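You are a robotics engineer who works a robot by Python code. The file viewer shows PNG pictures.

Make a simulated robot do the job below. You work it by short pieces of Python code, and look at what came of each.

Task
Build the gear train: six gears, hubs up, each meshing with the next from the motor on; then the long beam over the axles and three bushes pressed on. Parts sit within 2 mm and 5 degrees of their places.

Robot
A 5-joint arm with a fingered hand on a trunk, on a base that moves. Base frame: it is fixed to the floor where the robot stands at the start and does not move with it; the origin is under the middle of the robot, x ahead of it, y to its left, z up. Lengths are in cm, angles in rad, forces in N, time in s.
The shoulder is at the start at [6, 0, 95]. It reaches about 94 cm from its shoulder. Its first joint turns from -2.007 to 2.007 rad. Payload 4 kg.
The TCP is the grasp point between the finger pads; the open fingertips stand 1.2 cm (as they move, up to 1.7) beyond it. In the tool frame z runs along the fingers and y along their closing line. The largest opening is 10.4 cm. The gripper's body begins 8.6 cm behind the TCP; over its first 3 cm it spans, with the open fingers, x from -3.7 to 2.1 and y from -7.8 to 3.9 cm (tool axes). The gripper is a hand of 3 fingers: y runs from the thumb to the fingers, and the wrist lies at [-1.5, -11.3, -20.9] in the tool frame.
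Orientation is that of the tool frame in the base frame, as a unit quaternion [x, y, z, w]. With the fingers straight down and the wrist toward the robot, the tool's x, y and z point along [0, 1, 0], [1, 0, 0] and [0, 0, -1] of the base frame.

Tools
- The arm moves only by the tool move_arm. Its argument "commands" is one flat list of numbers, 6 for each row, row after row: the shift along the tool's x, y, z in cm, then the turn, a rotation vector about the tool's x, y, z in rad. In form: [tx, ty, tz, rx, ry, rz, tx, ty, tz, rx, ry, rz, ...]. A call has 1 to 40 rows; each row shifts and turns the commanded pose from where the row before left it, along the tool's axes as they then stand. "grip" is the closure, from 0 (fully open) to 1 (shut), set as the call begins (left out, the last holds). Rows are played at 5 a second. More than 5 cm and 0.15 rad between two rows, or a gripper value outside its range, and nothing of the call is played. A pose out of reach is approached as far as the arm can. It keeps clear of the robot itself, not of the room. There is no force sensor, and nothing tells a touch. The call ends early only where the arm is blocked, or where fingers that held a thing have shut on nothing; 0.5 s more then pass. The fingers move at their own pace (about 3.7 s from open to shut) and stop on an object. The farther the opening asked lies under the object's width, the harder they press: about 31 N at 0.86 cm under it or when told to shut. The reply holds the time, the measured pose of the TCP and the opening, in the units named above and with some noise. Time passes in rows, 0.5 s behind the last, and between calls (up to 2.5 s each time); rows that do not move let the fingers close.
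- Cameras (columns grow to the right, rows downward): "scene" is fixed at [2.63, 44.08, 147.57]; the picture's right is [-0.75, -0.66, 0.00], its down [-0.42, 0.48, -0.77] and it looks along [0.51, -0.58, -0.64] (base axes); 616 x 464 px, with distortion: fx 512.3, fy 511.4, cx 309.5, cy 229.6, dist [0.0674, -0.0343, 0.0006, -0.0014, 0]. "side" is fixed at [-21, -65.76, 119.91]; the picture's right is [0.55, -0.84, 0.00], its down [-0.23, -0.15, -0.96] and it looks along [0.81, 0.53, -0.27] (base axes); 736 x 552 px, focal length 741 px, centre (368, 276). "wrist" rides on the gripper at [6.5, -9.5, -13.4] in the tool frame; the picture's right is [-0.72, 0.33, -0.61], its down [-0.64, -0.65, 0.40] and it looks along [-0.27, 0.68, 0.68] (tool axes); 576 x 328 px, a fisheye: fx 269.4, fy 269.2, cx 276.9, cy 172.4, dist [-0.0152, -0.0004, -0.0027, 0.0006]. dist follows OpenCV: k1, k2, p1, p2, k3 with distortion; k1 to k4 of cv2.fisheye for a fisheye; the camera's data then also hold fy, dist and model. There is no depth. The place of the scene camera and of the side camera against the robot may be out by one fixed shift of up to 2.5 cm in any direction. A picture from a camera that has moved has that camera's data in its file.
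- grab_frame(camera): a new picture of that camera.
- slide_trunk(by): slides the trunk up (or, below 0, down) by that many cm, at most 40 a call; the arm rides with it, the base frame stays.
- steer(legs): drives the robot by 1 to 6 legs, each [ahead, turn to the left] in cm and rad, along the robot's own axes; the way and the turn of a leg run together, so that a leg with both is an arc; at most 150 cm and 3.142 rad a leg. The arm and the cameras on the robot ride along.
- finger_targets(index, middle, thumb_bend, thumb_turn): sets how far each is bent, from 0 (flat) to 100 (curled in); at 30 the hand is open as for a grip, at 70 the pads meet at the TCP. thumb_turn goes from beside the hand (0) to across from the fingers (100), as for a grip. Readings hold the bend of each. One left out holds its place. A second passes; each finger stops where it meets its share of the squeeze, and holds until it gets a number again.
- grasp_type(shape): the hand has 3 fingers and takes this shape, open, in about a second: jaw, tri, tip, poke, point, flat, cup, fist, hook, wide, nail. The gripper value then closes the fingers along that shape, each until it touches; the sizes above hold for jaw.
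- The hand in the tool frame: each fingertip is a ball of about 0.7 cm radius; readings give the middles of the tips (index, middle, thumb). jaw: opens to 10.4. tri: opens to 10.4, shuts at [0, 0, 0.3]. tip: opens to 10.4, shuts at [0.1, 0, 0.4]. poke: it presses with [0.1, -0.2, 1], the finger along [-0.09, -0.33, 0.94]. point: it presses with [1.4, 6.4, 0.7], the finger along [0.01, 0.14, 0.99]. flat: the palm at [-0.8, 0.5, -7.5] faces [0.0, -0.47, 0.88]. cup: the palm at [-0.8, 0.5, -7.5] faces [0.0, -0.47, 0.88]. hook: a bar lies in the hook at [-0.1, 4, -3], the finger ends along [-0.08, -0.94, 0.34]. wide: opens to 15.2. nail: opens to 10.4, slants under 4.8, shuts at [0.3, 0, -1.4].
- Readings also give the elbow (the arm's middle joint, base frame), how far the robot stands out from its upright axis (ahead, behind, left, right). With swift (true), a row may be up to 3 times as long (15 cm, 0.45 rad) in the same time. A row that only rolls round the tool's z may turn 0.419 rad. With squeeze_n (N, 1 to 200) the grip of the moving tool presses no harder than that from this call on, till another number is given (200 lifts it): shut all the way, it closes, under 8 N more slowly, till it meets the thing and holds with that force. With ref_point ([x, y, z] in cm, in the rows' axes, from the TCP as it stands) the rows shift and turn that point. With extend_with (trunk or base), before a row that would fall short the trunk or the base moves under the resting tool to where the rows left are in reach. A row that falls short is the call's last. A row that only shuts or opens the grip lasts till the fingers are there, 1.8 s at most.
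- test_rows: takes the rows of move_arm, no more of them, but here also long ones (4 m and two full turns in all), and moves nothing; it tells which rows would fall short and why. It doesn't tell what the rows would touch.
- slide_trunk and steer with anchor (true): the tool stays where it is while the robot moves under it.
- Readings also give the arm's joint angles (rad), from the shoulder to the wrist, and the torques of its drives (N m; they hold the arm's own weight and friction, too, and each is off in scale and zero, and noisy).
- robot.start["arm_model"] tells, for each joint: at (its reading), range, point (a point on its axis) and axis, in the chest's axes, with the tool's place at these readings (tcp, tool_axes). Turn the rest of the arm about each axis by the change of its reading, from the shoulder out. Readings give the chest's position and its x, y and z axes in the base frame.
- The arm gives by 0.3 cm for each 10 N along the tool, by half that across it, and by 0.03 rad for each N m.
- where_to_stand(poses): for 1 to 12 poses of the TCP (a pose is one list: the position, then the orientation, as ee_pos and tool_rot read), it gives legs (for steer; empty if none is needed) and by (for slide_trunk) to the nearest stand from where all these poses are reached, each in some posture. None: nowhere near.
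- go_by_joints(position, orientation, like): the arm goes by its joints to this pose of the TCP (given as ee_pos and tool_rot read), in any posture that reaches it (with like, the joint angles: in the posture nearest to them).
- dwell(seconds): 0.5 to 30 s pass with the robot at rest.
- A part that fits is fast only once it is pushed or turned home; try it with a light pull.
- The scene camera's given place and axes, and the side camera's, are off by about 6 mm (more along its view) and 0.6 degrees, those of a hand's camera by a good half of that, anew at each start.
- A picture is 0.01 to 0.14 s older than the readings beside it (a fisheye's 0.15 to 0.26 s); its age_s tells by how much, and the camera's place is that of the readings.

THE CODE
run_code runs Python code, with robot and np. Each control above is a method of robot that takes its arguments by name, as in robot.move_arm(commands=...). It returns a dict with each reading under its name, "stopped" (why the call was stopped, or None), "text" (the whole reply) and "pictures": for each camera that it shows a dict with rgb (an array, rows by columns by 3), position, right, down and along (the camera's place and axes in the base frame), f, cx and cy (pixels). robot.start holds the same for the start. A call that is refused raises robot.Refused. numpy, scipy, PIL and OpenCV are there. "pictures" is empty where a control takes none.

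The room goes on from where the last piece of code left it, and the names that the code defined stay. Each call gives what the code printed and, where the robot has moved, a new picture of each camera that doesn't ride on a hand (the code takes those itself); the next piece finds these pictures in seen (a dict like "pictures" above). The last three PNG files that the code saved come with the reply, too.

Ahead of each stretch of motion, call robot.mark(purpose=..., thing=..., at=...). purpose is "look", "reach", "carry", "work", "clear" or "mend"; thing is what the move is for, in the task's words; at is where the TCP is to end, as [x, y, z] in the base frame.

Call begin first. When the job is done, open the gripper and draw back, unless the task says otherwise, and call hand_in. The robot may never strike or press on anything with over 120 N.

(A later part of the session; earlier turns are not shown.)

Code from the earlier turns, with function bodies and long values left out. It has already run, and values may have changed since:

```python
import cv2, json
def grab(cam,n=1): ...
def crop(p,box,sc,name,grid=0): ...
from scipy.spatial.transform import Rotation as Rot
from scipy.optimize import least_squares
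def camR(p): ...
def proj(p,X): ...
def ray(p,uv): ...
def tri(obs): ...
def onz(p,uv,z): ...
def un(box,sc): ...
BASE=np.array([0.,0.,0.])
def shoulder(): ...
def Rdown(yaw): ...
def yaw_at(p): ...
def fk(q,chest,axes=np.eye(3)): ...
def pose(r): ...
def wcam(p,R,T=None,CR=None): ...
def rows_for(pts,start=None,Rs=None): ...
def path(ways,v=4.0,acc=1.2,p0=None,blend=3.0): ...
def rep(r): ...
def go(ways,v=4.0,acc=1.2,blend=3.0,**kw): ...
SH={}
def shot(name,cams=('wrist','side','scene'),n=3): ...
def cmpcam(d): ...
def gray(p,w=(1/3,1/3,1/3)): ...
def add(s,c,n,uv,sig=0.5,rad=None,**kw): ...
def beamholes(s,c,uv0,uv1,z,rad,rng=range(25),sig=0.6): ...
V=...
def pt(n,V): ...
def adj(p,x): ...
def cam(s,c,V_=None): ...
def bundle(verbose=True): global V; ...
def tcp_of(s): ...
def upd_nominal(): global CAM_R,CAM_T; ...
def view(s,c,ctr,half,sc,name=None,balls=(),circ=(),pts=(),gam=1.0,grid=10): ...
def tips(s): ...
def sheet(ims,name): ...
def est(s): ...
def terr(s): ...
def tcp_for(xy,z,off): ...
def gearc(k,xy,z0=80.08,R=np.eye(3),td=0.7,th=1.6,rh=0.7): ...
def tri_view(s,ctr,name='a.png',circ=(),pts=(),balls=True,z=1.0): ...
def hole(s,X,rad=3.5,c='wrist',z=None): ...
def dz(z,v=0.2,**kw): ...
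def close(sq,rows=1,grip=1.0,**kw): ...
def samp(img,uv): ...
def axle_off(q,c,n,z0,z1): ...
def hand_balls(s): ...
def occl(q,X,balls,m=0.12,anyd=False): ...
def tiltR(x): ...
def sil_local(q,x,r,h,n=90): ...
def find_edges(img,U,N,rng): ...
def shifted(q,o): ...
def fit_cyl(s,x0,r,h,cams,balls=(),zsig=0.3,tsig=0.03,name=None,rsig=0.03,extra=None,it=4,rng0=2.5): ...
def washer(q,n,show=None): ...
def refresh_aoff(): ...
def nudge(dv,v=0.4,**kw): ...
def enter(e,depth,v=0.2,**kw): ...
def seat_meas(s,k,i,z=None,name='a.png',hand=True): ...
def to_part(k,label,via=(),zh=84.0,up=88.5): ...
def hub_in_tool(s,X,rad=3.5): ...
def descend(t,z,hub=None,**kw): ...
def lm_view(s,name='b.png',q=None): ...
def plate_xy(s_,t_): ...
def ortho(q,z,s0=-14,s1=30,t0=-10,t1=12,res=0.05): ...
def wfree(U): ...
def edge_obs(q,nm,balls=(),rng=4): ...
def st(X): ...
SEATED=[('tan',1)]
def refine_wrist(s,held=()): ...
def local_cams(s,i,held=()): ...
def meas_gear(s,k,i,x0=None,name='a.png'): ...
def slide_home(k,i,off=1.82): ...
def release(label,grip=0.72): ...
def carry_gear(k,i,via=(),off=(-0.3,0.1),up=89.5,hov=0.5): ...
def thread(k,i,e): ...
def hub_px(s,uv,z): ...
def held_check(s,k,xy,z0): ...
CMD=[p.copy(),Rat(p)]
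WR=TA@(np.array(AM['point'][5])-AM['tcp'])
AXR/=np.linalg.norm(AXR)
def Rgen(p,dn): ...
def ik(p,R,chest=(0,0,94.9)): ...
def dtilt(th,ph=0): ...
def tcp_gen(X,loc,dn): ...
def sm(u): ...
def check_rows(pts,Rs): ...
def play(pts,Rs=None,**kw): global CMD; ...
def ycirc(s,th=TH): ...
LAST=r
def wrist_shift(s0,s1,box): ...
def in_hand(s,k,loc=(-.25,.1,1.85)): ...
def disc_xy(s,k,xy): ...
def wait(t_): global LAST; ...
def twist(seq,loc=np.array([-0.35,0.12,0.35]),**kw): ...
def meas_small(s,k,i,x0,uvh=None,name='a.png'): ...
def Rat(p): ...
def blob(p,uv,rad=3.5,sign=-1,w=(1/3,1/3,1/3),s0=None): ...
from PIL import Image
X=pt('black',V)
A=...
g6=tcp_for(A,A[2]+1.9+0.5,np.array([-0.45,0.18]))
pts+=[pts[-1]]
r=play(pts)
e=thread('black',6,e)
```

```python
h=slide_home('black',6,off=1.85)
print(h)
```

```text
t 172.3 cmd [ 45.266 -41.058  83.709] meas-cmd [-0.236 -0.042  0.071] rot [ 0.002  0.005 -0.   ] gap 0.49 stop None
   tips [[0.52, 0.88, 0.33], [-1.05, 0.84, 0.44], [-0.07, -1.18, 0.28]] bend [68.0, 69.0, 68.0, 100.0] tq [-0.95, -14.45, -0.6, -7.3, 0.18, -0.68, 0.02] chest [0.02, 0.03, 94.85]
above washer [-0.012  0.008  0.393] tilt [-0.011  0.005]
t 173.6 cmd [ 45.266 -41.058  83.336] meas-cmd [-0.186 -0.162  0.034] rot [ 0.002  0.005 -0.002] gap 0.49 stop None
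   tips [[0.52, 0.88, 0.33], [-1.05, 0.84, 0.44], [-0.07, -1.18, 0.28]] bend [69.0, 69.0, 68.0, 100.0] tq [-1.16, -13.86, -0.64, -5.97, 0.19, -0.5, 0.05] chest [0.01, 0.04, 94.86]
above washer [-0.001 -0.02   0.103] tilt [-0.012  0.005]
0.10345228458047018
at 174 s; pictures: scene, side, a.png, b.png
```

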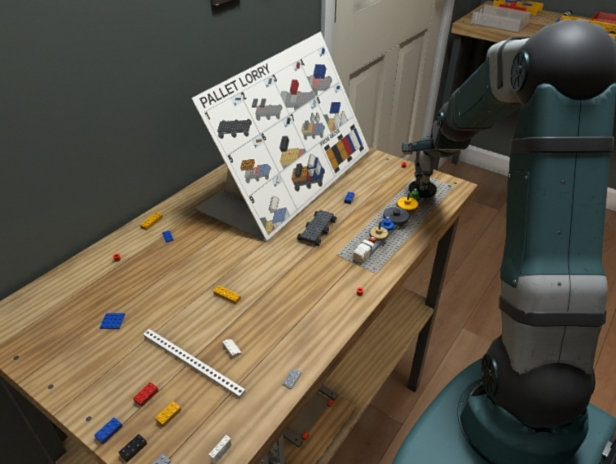

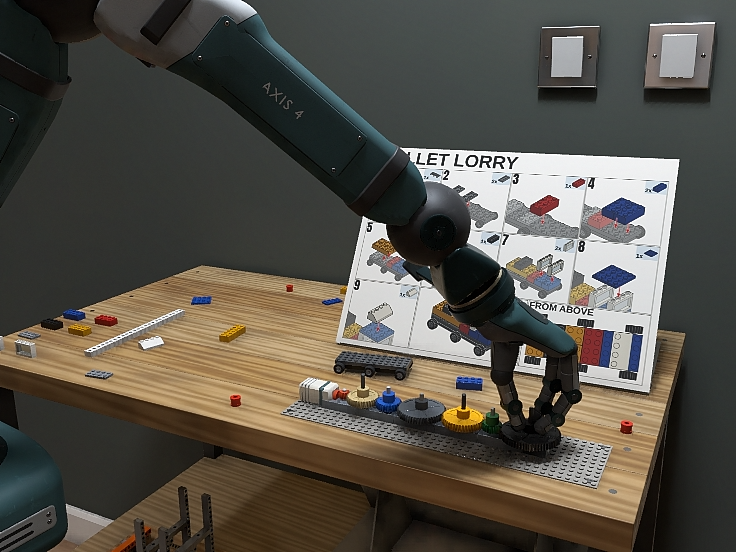

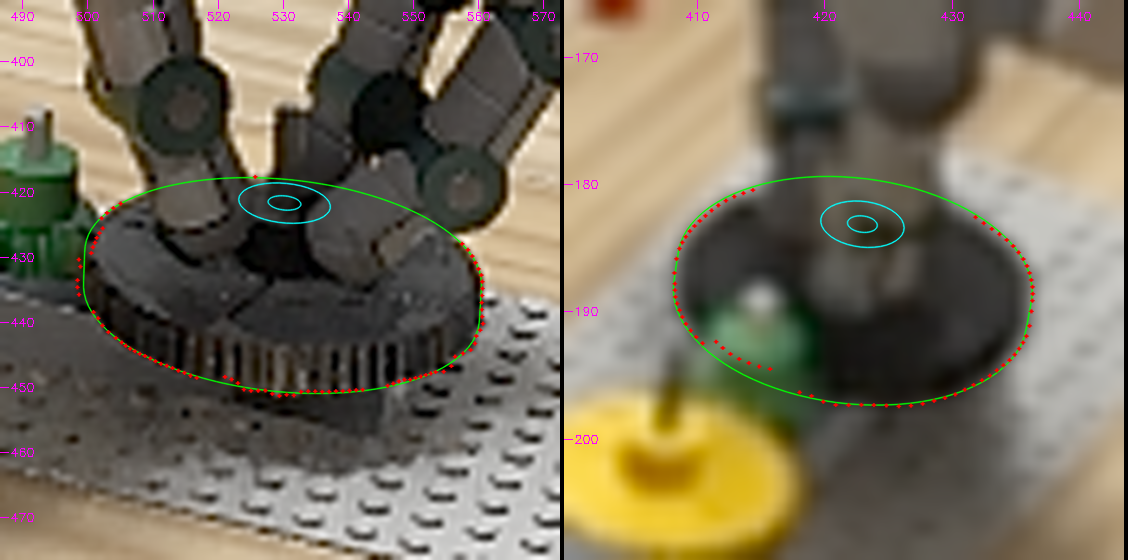

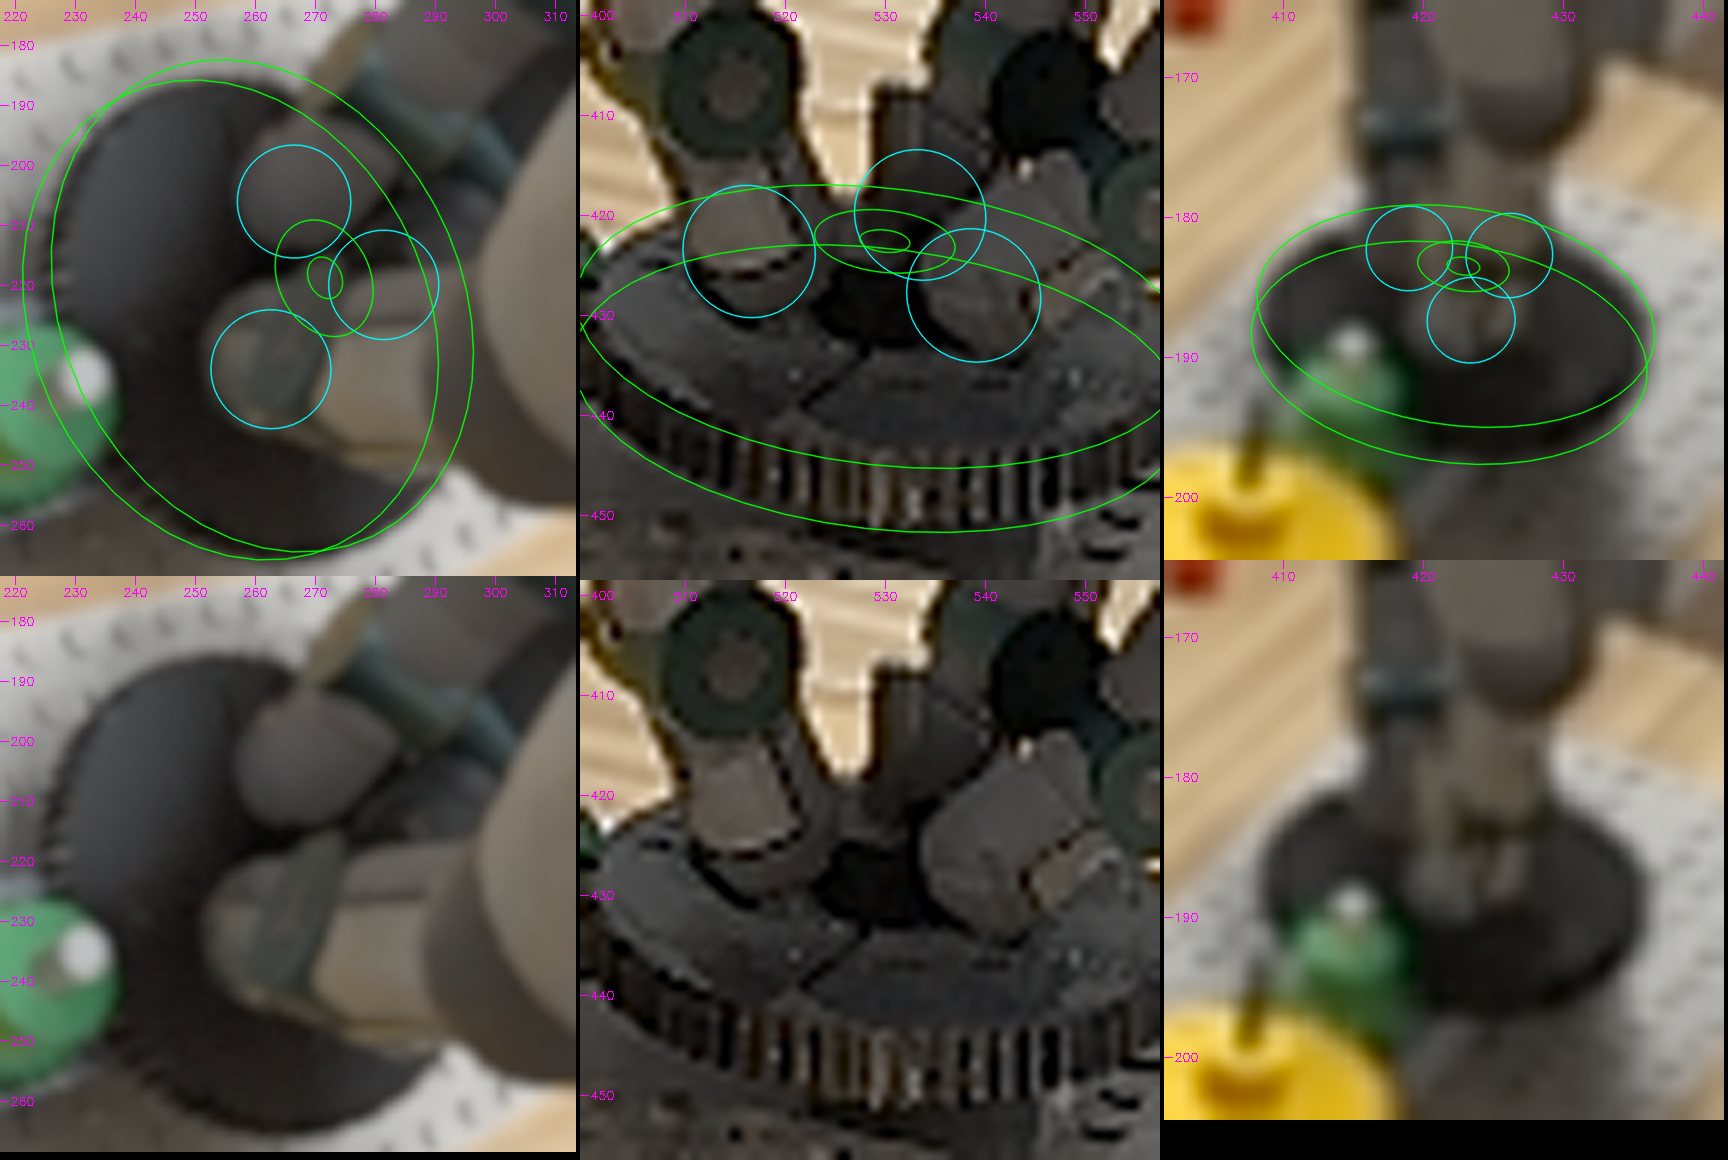

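```python
print(LAST['text'])
print(AXR,WR)
def ortho_xy(q,z,x0,x1,y0,y1,res=0.04):
    Y_,X_=np.meshgrid(np.arange(y1,y0,-res),np.arange(x1,x0,-res)); U=proj(q,np.c_[X_.ravel(),Y_.ravel(),np.full(X_.size,z)]).astype(np.float32)
    im=np.clip(cv2.remap(q['rgb'].astype(np.float32),U[:,0].reshape(X_.shape),U[:,1].reshape(X_.shape),cv2.INTER_CUBIC),0,255).astype(np.uint8)
    tp=lambda P:(int((y1-P[1])/res),int((x1-P[0])/res))
    for x in range(int(np.ceil(x0/5))*5,int(x1),5): cv2.putText(im,str(x),(2,tp((x,0))[1]+4),0,0.5,(255,0,255),1)
    for y in range(int(np.ceil(y0/5))*5,int(y1),5): cv2.putText(im,str(y),(tp((0,y))[0]-8,14),0,0.5,(255,0,255),1)
    return im,tp
im,tp=ortho_xy(cam('black_s','scene'),80.82,26,66,2,40)
C=pt('h12',V); print(C)
for a in (7.7,-22,-38):
    d=np.array([np.cos(np.radians(a)),np.sin(np.radians(a))]); cv2.line(im,tp(C[:2]-10*d),tp(C[:2]+10*d),(0,255,0),1)
cv2.circle(im,tp(C),250,(0,255,255),1)
Image.fromarray(im).save('a.png')
print(robot.start['arm_model'])
```

```text
t: 173.6
ee_pos: [45.08, -41.22, 83.37]
tool_rot: [0.933, 0.359, -0.002, -0.002]
finger_gap: 0.49
shape: jaw
bend: [69.0, 69.0, 68.0, 100.0]
fingertips: [[0.52, 0.88, 0.33], [-1.05, 0.84, 0.44], [-0.07, -1.18, 0.28]]
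joint angles: [0.838, 0.391, 0.0, 1.897, 0.0, 0.215, -0.002]
joint torques: [-1.16, -13.86, -0.64, -5.97, 0.19, -0.5, 0.05]
elbow: [16.96, -12.29, 124.64]
joints allow a turn about the tool's z of: [0.0, 0.0]
trunk travel left (down, up): [-46.3, 52.7]
robot x, y, heading: [-0.42, 0.24, -0.0]
stands out: [49.3, 28.6, 32.6, 46.2]
chest position: [0.01, 0.04, 94.86]
chest axes: [[1.0, 0.0, 0.0002], [0.0, 1.0, -0.0001], [-0.0002, 0.0001, 1.0]]
[0.    0.602 0.799] [ -1.5   -11.35  -20.921]
[47.21  20.394 80.816]
{'at': [1.20096, 0.35901, 0.0, 1.38858, 0.0, 0.74805, -0.0007], 'range': [[-1.95477, 1.95477], [-0.31416, 2.70526], [0.0, 0.0], [0.03491, 2.56563], [0.0, 0.0], [-2.00713, 2.00713], [-3.00197, 3.00197]], 'point': [[6.0, 0.01, -9.99], [6.0, 0.01, 0.01], [7.29, -3.33, 9.54], [11.58, -14.37, 30.47], [15.85, -25.4, 32.15], [24.43, -47.53, 27.91], [25.96, -51.46, 22.32]], 'axis': [[0.0, -0.0001, -1.0], [0.9324, 0.3615, 0.0], [0.0, 0.0, 0.0], [0.9324, 0.3615, 0.0], [0.0, 0.0, 0.0], [0.9324, 0.3615, 0.0], [0.2176, -0.5613, -0.7985]], 'slides': [False, False, False, False, False, False, False], 'tcp': [29.94, -57.57, 6.99], 'tool_axes': [[0.9322, 0.362, -0.0004], [0.362, -0.9322, 0.0002], [-0.0003, -0.0003, -1.0]]}
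at 174 s; pictures: a.png
```

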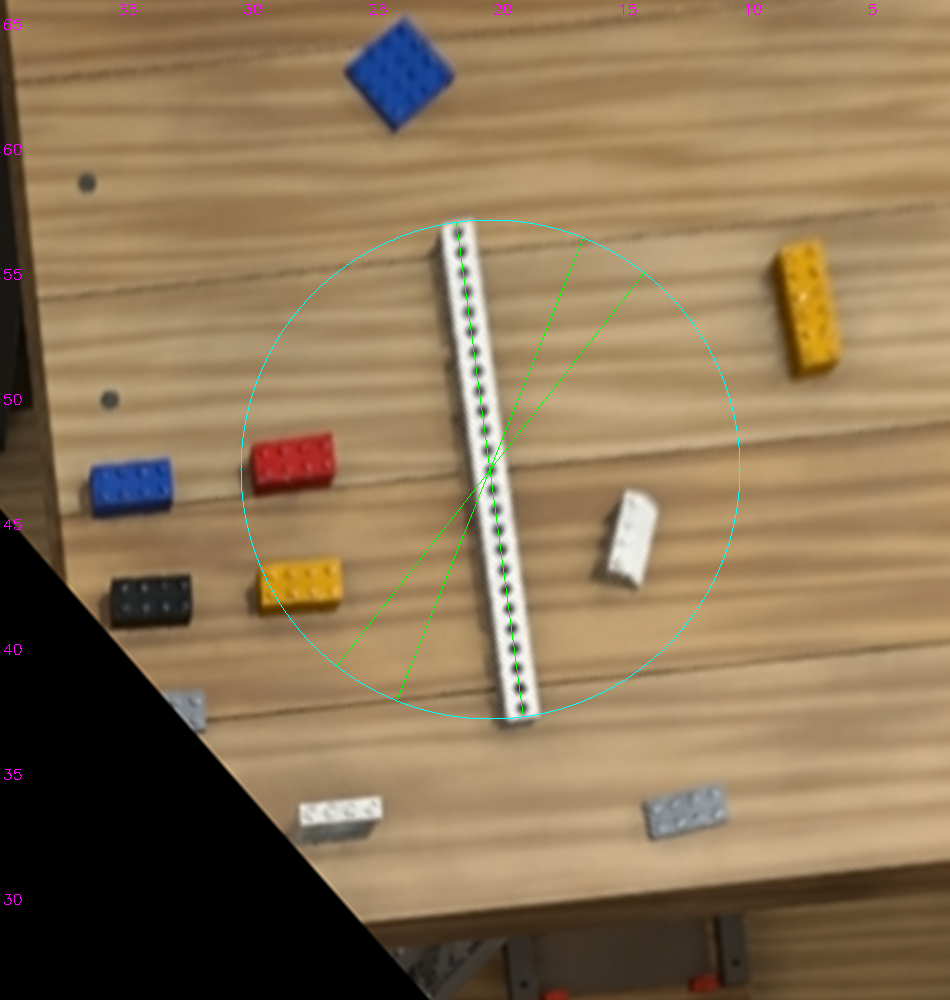

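```python
p=CMD[0].copy(); top=np.array([45.3,-41.0,90.0])
robot.mark(purpose='clear',thing='black gear',at=list(top))
pts=[p+[0,0,z] for z in(0.02,0.06,0.15,0.3)]; pts+=path([top],1.8,0.6,p0=pts[-1]); pts+=[pts[-1]]
r=play(pts,grip=0.5,squeeze_n=4)
SEATED.append(('black',6))
shot('g6',n=6)
for k,i in SEATED: print(k,end=' '); seat_meas('g6',k,i,81.55,name=None)
view('g6','side',pt('a3t',V)+[0,-2,-1.5],(140,50),6,'a.png',gam=0.7)
lm_view('g6','b.png')
q=cam('g6','scene'); print('leg foot',onz(q,np.array([408.,387]),0),onz(q,np.array([416.,391]),0))
leg=onz(q,np.array([416.,391]),0)
for z in range(30,70,5): print(z,proj(q,np.r_[leg[:2],z])[0],onz(q,np.array([432.,309]),z),onz(q,np.array([309.,463]),z))
crop(q,(230,180,616,464),3,'c.png',20);
```

```text
t 177.4 cmd [ 45.3 -41.   90. ] meas-cmd [-0.14 -0.17  0.06] rot [ 0.     0.004 -0.001] gap 5.3 stop None
   tips [[0.54, 3.21, 0.42], [-1.11, 3.37, 0.43], [-0.01, -3.43, 0.32]] bend [50.0, 49.0, 49.0, 100.0] tq [-0.74, -14.1, -0.58, -7.92, 0.19, -0.58, 0.01] chest [0.02, 0.03, 94.85]
tan above washer [-0.006 -0.005  0.077] tilt [-0.008  0.001]
blue above washer [ 0.005 -0.007  0.117] tilt [ 0.009 -0.027]
grey above washer [0.001 0.006 0.117] tilt [-0.005 -0.004]
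yellow above washer [-0.01   0.014  0.111] tilt [ 0.013 -0.014]
green above washer [-0.01   0.027  0.132] tilt [ 0.018 -0.038]
black above washer [-0.003 -0.002  0.092] tilt [ 0.006 -0.006]
leg foot [ 42.09 -49.93   0.  ] [ 39.367 -50.423   0.   ]
30 [429.944 330.752] [ 43.283 -58.038  30.   ] [39.772  1.318 30.   ]
35 [432.634 319.23 ] [ 41.503 -53.626  35.   ] [38.143  3.18  35.   ]
40 [435.451 307.207] [ 39.723 -49.214  40.   ] [36.514  5.042 40.   ]
45 [438.403 294.646] [ 37.944 -44.803  45.   ] [34.885  6.904 45.   ]
50 [441.502 281.51 ] [ 36.164 -40.391  50.   ] [33.256  8.766 50.   ]
55 [444.759 267.752] [ 34.384 -35.98   55.   ] [31.628 10.628 55.   ]
60 [448.188 253.325] [ 32.605 -31.568  60.   ] [29.999 12.489 60.   ]
65 [451.805 238.173] [ 30.825 -27.157  65.   ] [28.37  14.351 65.   ]
at 177 s; pictures: scene, side, a.png, b.png, c.png
```

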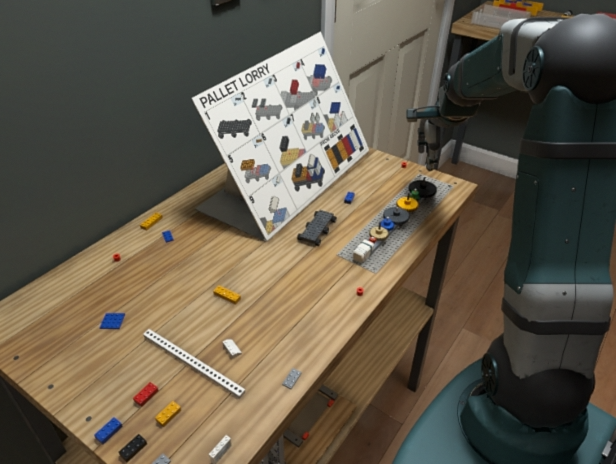

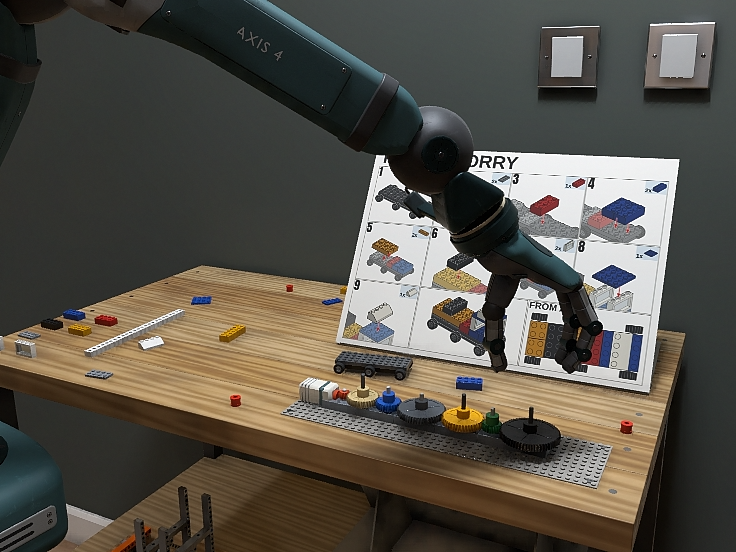

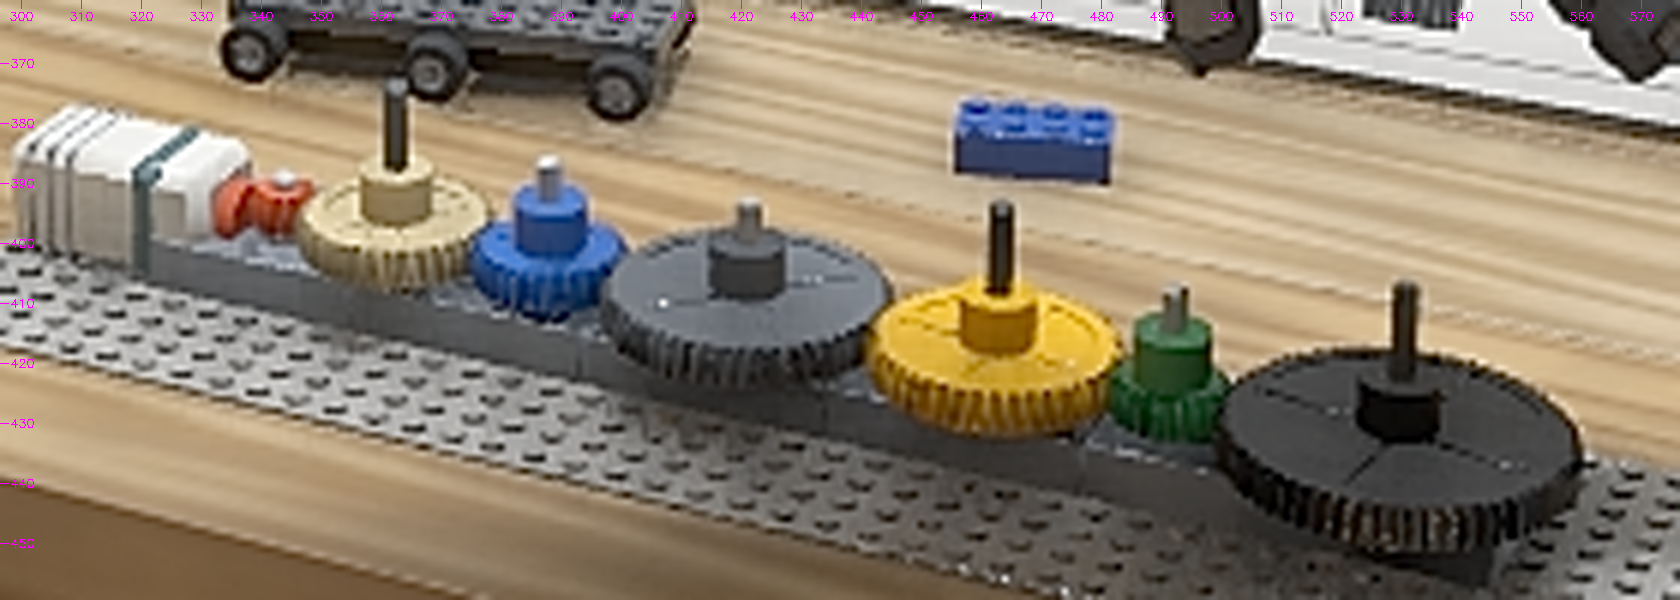

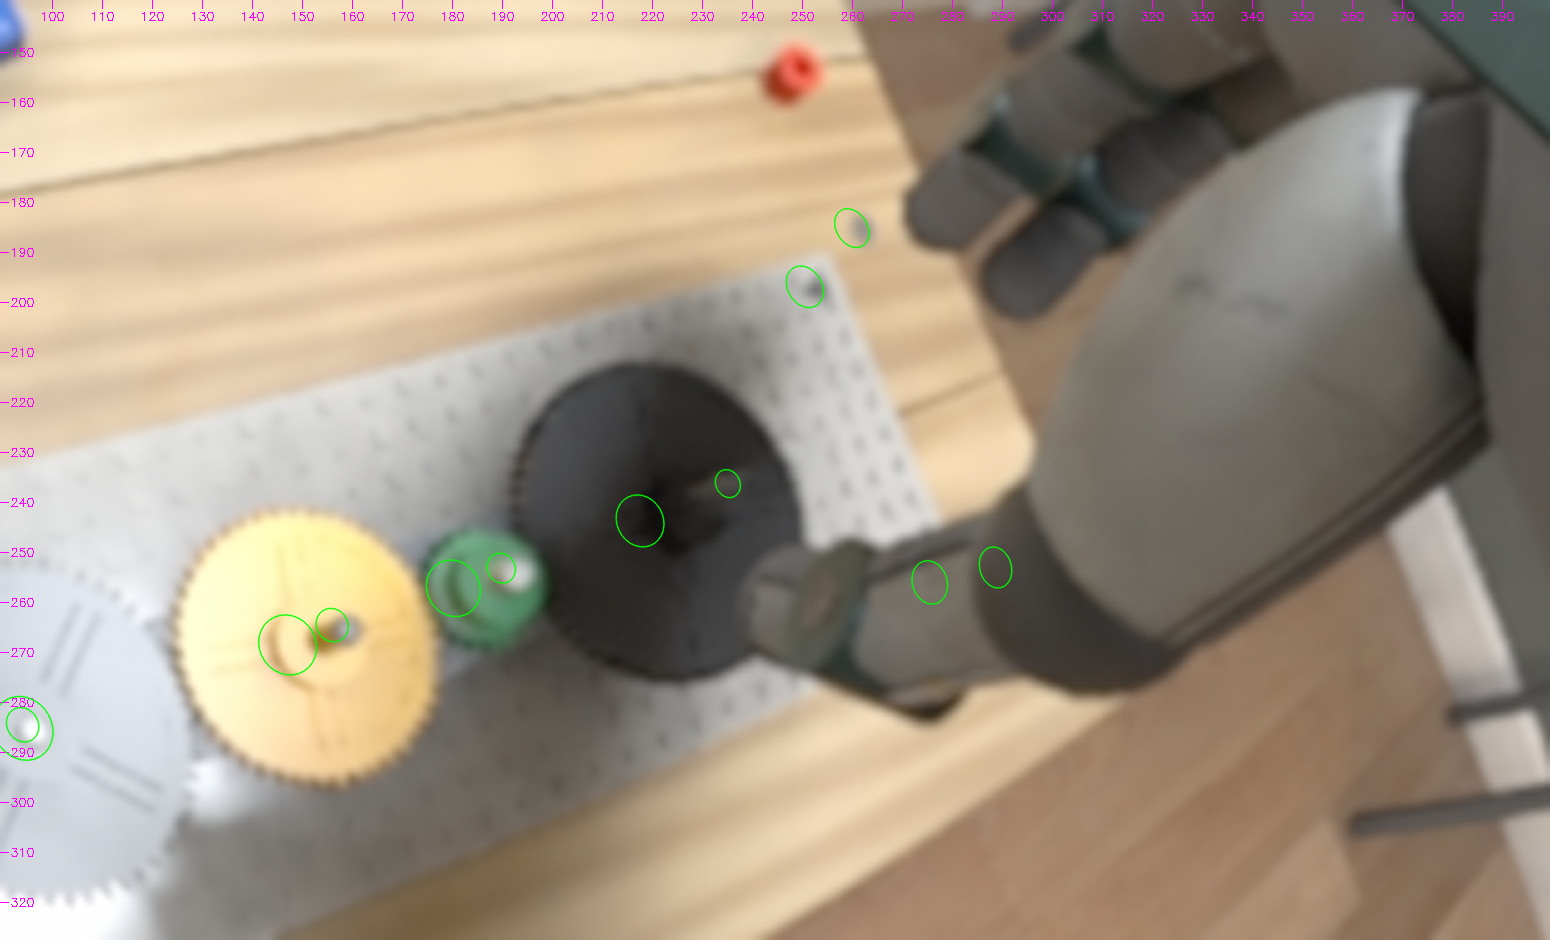

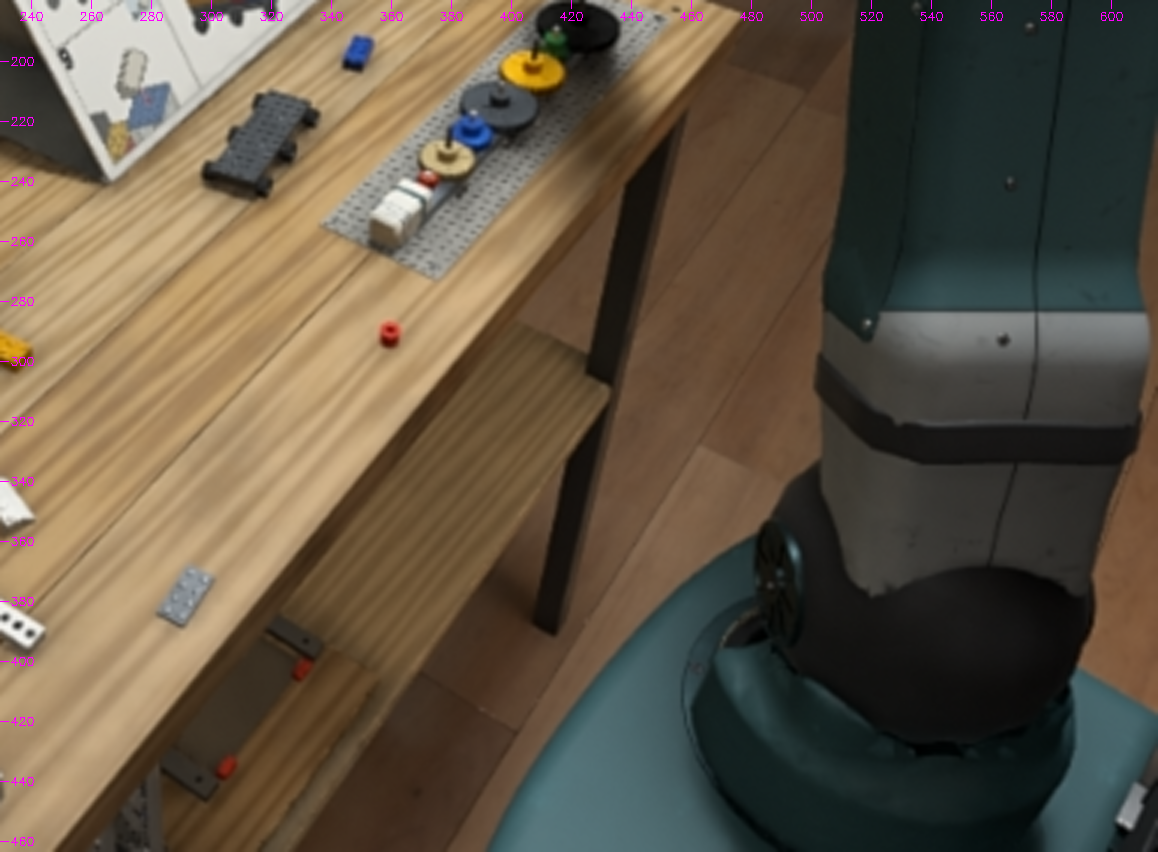

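```python
def sim_legs(b,legs):
    b=np.array(b,float)
    for a,t_ in legs:
        h=b[2]
        if abs(t_)<1e-6: b[:2]+=a*np.array([np.cos(h),np.sin(h)])
        else: b[:2]+=a/t_*np.array([np.sin(h+t_)-np.sin(h),np.cos(h)-np.cos(h+t_)])
        b[2]+=t_
    return b
def drive(legs,**kw):
    global BASE,CMD,LAST
    B0=BASE.copy(); exp=sim_legs(B0,legs)
    r=robot.steer(legs=[[float(a),float(b)] for a,b in legs],**kw); LAST=r
    ax=np.array(r['chest axes']); BASE=np.r_[r['chest position'][:2],np.arctan2(ax[0,1],ax[0,0])]
    Rz=Rot.from_rotvec([0,0,BASE[2]-B0[2]]).as_matrix()
    CMD=[Rz@(CMD[0]-np.r_[B0[:2],0])+np.r_[BASE[:2],0],Rz@CMD[1]]
    print('expected',exp,'BASE',BASE,'odo',r['robot x, y, heading'],'out',r['stands out']); rep(r); return r
BASE=np.array(BASE,float)
print(sim_legs(BASE,[[-23,1.93]]))
robot.mark(purpose='reach',thing='long beam',at=[47.2,20.4,81.1])
r=drive([[-23,1.93]])
print(r['text'])
shot('d1',n=2); crop(SH['d1']['wrist'],None,2,'a.png'); crop(255*(SH['d1']['scene']['rgb']/255)**0.7,None,2,'b.png');
```

```text
[-11.157 -16.106   1.93 ]
expected [-11.157 -16.106   1.93 ] BASE [-11.21  -15.9     1.929] odo [-11.04, -15.98, 1.929] out [50.1, 28.6, 32.6, 47.4]
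t 182.5 cmd [11.294 40.904 90.   ] meas-cmd [ 0.226 -0.164  0.13 ] rot [-0.006  0.001  0.   ] gap 5.3 stop None
   tips [[0.54, 3.21, 0.42], [-1.11, 3.37, 0.43], [-0.01, -3.43, 0.32]] bend [50.0, 49.0, 49.0, 100.0] tq [-1.21, -13.78, -0.56, -7.87, 0.16, -0.56, 0.04] chest [-11.21, -15.9, 94.98]
t: 182.5
ee_pos: [11.52, 40.74, 90.13]
tool_rot: [0.235, 0.972, -0.003, 0.0]
finger_gap: 5.3
shape: jaw
bend: [50.0, 49.0, 49.0, 100.0]
fingertips: [[0.54, 3.21, 0.42], [-1.11, 3.37, 0.43], [-0.01, -3.43, 0.32]]
joint angles: [0.836, 0.293, 0.0, 1.827, 0.0, 0.38, -0.002]
joint torques: [-1.21, -13.78, -0.56, -7.87, 0.16, -0.56, 0.04]
elbow: [-6.96, 1.59, 126.46]
trunk travel left (down, up): [-46.3, 52.7]
robot x, y, heading: [-11.04, -15.98, 1.929]
stands out: [50.1, 28.6, 32.6, 47.4]
chest position: [-11.21, -15.9, 94.98]
chest axes: [[-0.3508, 0.9365, 0.0001], [-0.9365, -0.3508, 0.0], [0.0, -0.0001, 1.0]]
cut short: leg 1
at 183 s; pictures: scene, side, a.png, b.png
```

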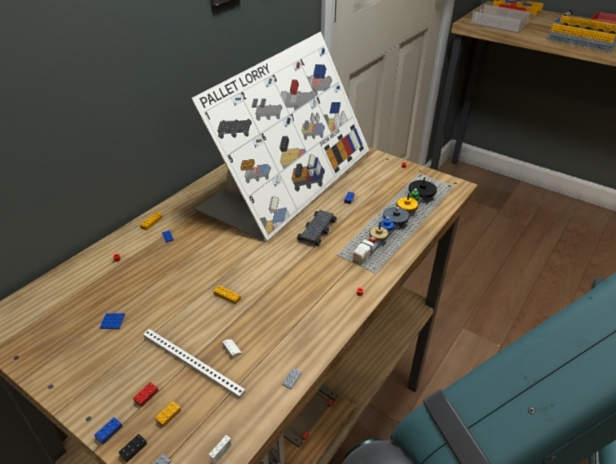

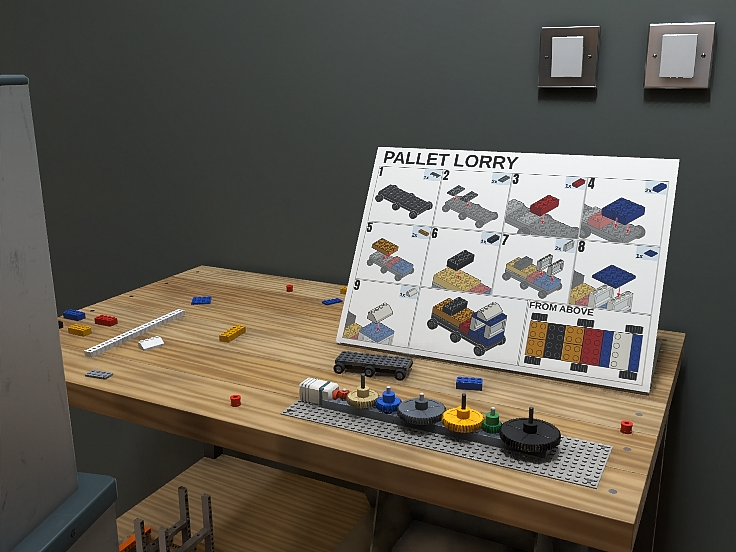

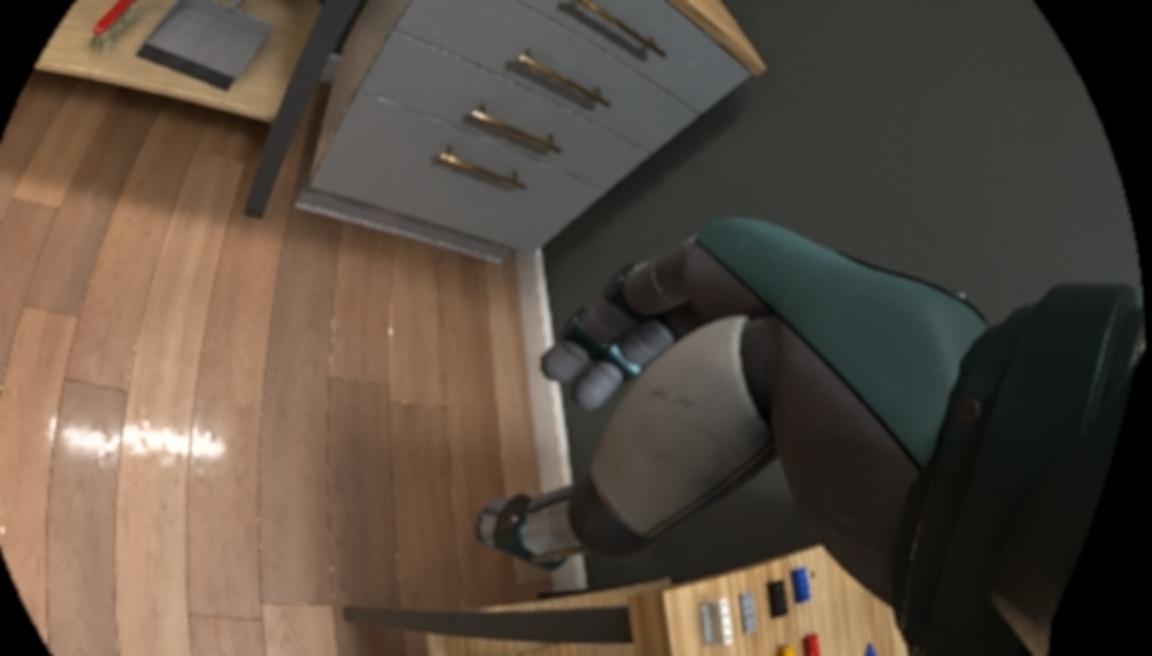

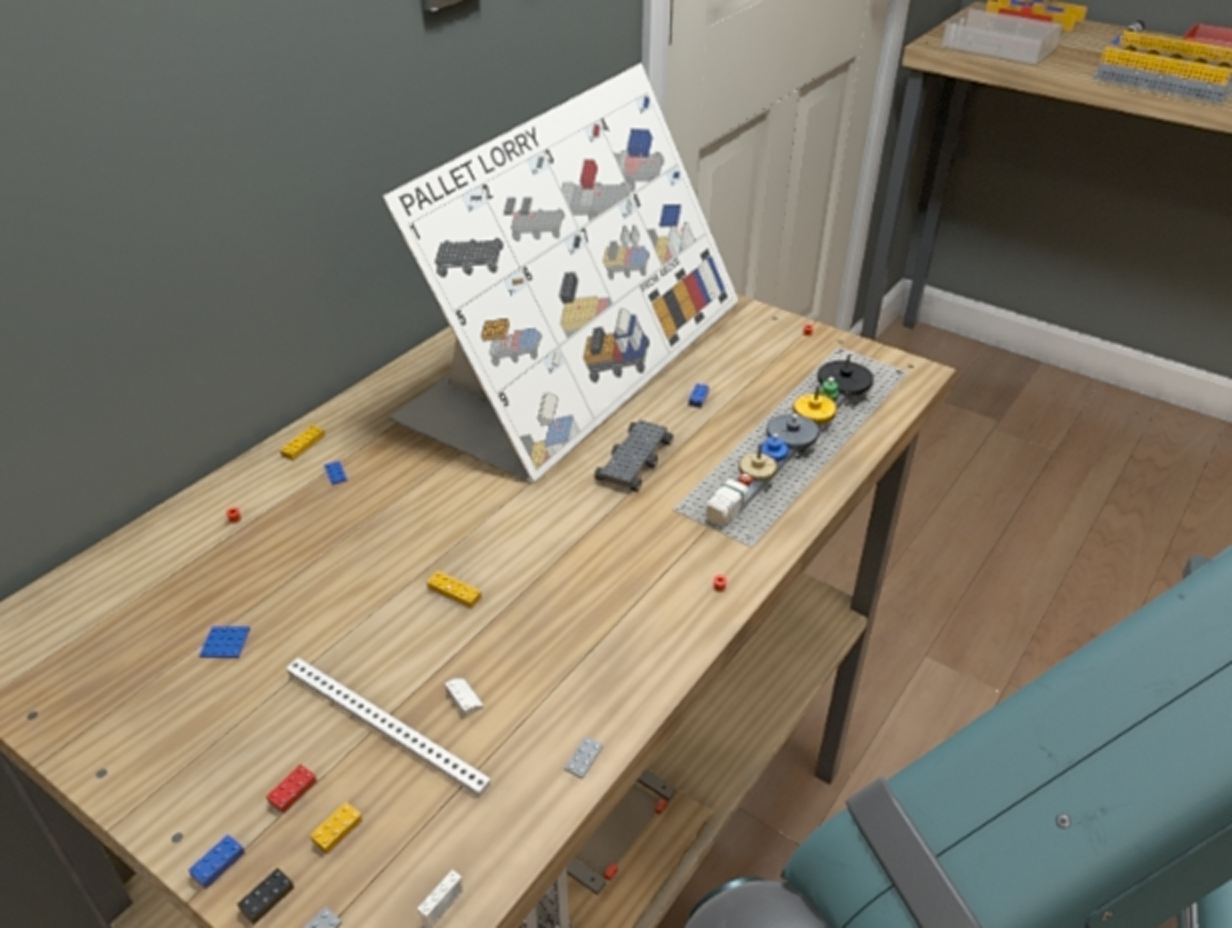

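```python
AC=pt('a1t',V)*0.5+pt('a6t',V)*0.5; an=V['ax'][2]+np.pi/2; NN=np.array([np.cos(an),np.sin(an)]); LL=np.array([-NN[1],NN[0]])
Sg=AC[:2]+0.25*LL-45*NN-1.5*LL; hg=np.radians(36); Bg=Sg-6*np.array([np.cos(hg),np.sin(hg)])
print(AC,an,Sg,Bg)
sol=least_squares(lambda x:sim_legs(BASE,[[x[0],0],[x[1],hg-BASE[2]]])[:2]-Bg,[-20,-5]); legs=[[sol.x[0],0],[sol.x[1],hg-BASE[2]]]; print(legs)
# clearance of the hand from the board, of the base centre from the table leg
B0,B1,B3=np.array([59.2,-7.3,80.3]),np.array([73.8,-5.2,106.5]),np.array([64.6,-48.9,80.2]); BN=np.cross(B3-B0,B1-B0); BN/=np.linalg.norm(BN)
hl=Rot.from_rotvec([0,0,-BASE[2]]).apply(CMD[0]-np.r_[BASE[:2],0]); ok=True
for f_ in np.linspace(0,1,6):
    b=sim_legs(BASE,[legs[0],[legs[1][0]*f_,legs[1][1]*f_]]); h=Rot.from_rotvec([0,0,b[2]]).apply(hl)+np.r_[b[:2],0]
    print(b,h,'board',round((h-B0)@BN,1),'leg',round(np.hypot(39.4-b[0],-50.4-b[1]),1)); ok&=abs((h-B0)@BN)>8
if ok:
    r=drive(legs); print(r['text'].split('\n')[-1]); shot('d2',n=3)
```

```text
[ 44.026 -31.914  84.827] 0.1045236528690543 [ -0.598 -37.852] [ -5.452 -41.379]
[[np.float64(-21.22016669726836), 0], [np.float64(-6.289119125858314), np.float64(-1.3008856556335946)]]
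[ -3.766 -35.772   1.929] [18.738 21.032 90.   ] board 36.5 leg 45.6
[ -3.482 -36.993   1.669] [32.877 12.109 90.   ] board 25.3 leg 44.9
[ -3.522 -38.247   1.409] [44.245 -0.151 90.   ] board 16.9 leg 44.6
[ -3.883 -39.448   1.149] [ 52.077 -14.922  90.   ] board 11.8 leg 44.6
[ -4.541 -40.516   0.888] [ 55.845 -31.212  90.   ] board 10.4 leg 45.0
[ -5.452 -41.379   0.628] [ 55.296 -47.922  90.   ] board 12.7 leg 45.8
expected [ -5.452 -41.379   0.628] BASE [ -5.46  -41.82    0.635] odo [-5.31, -41.48, 0.635] out [50.2, 28.6, 32.6, 47.4]
t 187.5 cmd [ 55.333 -47.931  90.   ] meas-cmd [ 0.137 -0.179  0.04 ] rot [-0.001  0.007 -0.002] gap 5.3 stop None
   tips [[0.54, 3.21, 0.42], [-1.11, 3.37, 0.43], [-0.01, -3.43, 0.32]] bend [50.0, 49.0, 49.0, 100.0] tq [-0.81, -13.73, -0.46, -7.46, 0.18, -0.69, 0.0] chest [-5.46, -41.82, 94.95]
chest axes: [[0.8048, 0.5935, 0.0], [-0.5935, 0.8048, 0.0], [0.0001, 0.0, 1.0]]
at 188 s; pictures: scene, side
```

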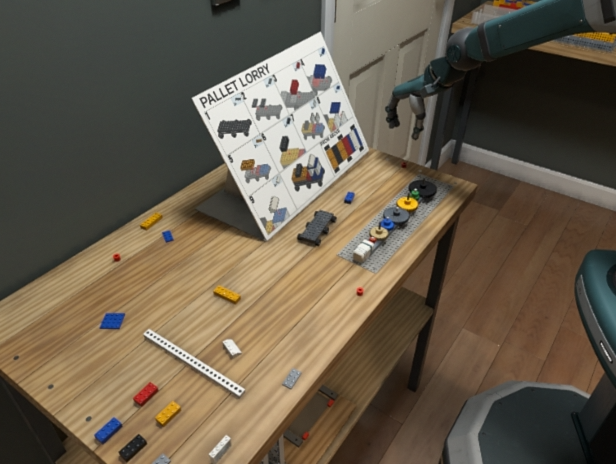

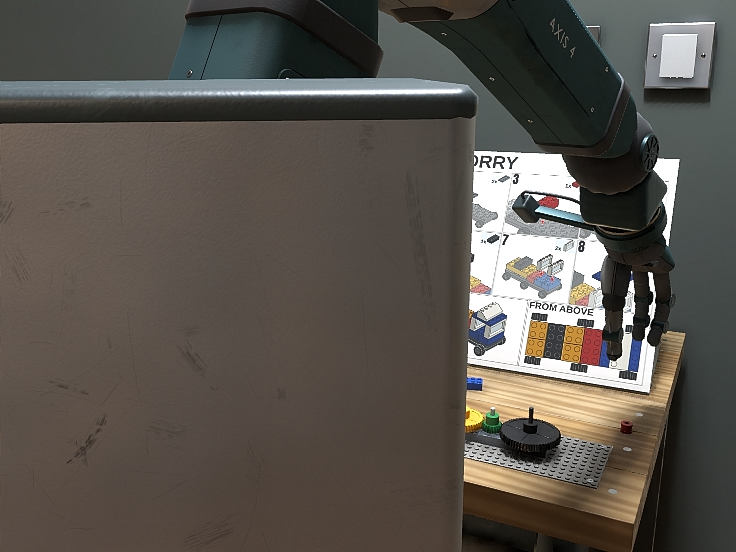

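```python
DN=np.array([0,-0.03,1.])
Xb=0.5*(pt('h11',V)+pt('h12',V)); g=tcp_for(Xb,83.3,np.array([-0.56-0.1,0.0]))
pts=path([[50,-25,90],[47,4,89],g+[0,0,3.5],g],4.2,0.9,blend=3.0); pts+=[pts[-1]]
Rs=[Rgen(p,[0,-0.03*min(1,(j+1)/5),1]) for j,p in enumerate(pts)]
check_rows(pts,Rs); print(shoulder(),np.linalg.norm(g[:2]-shoulder()))
tr=robot.test_rows(commands=rows_for(pts,Rs=Rs)[0]); print(tr['text'])
```

```text
23 rows, max 4.13 0.079
[ -0.631 -38.259] 75.99288651202994
every row is in reach
fingertips at the last pose, as now bent (base frame): [[49.0, 23.7, 83.1], [50.4, 22.7, 83.1], [45.1, 18.2, 83.0]]
at 188 s; pictures: scene, side
```

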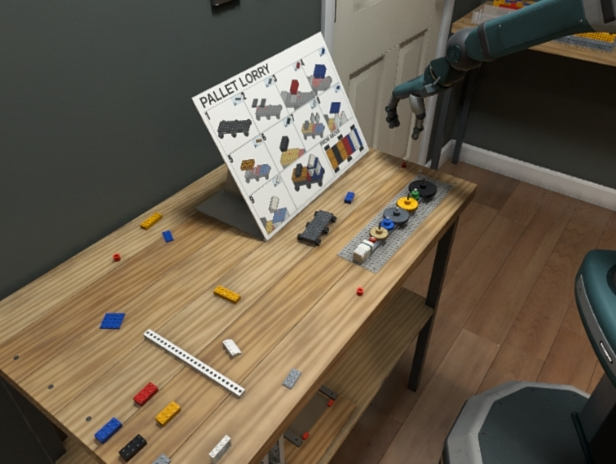

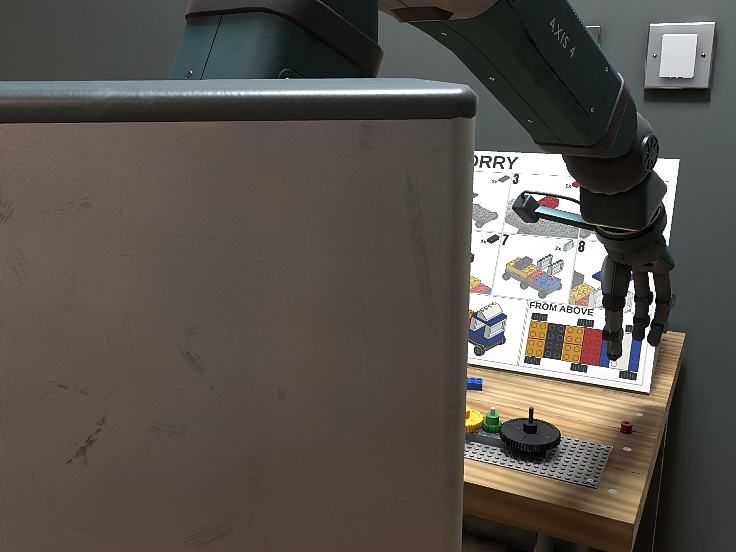

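```python
robot.mark(purpose='reach',thing='long beam',at=[g[0],g[1],81.1])
r=play(pts,Rs,grip=0.46,squeeze_n=4)
shot('bm0',('wrist','scene'),n=4)
def two_view(s,ctr,name,pts=(),circ=(),hw=90,hs=70):
    B=[(t,rr) for t,rr in zip(tips(s),(.7,.7,.8))]
    sheet([view(s,'wrist',ctr,hw,900/(2*hw),gam=0.8,balls=B,pts=pts,circ=circ),view(s,'scene',ctr,hs,900/(2*hs),gam=0.8,balls=B,pts=pts,circ=circ)],name)
two_view('bm0',Xb,'a.png',pts=[pt(f'h{i}',V) for i in range(0,25,2)])
```

```text
t 192.3 cmd [47.101 20.873 83.3  ] meas-cmd [ 0.189 -0.013  0.07 ] rot [-0.004  0.006 -0.003] gap 5.54 stop None
   tips [[0.58, 3.48, 0.45], [-1.2, 3.53, 0.47], [-0.03, -3.54, 0.32]] bend [48.0, 49.0, 49.0, 100.0] tq [-0.59, -21.98, -0.47, -8.28, 0.2, -0.54, -0.03] chest [-5.47, -41.81, 94.95]
at 192 s; pictures: scene, side, a.png
```

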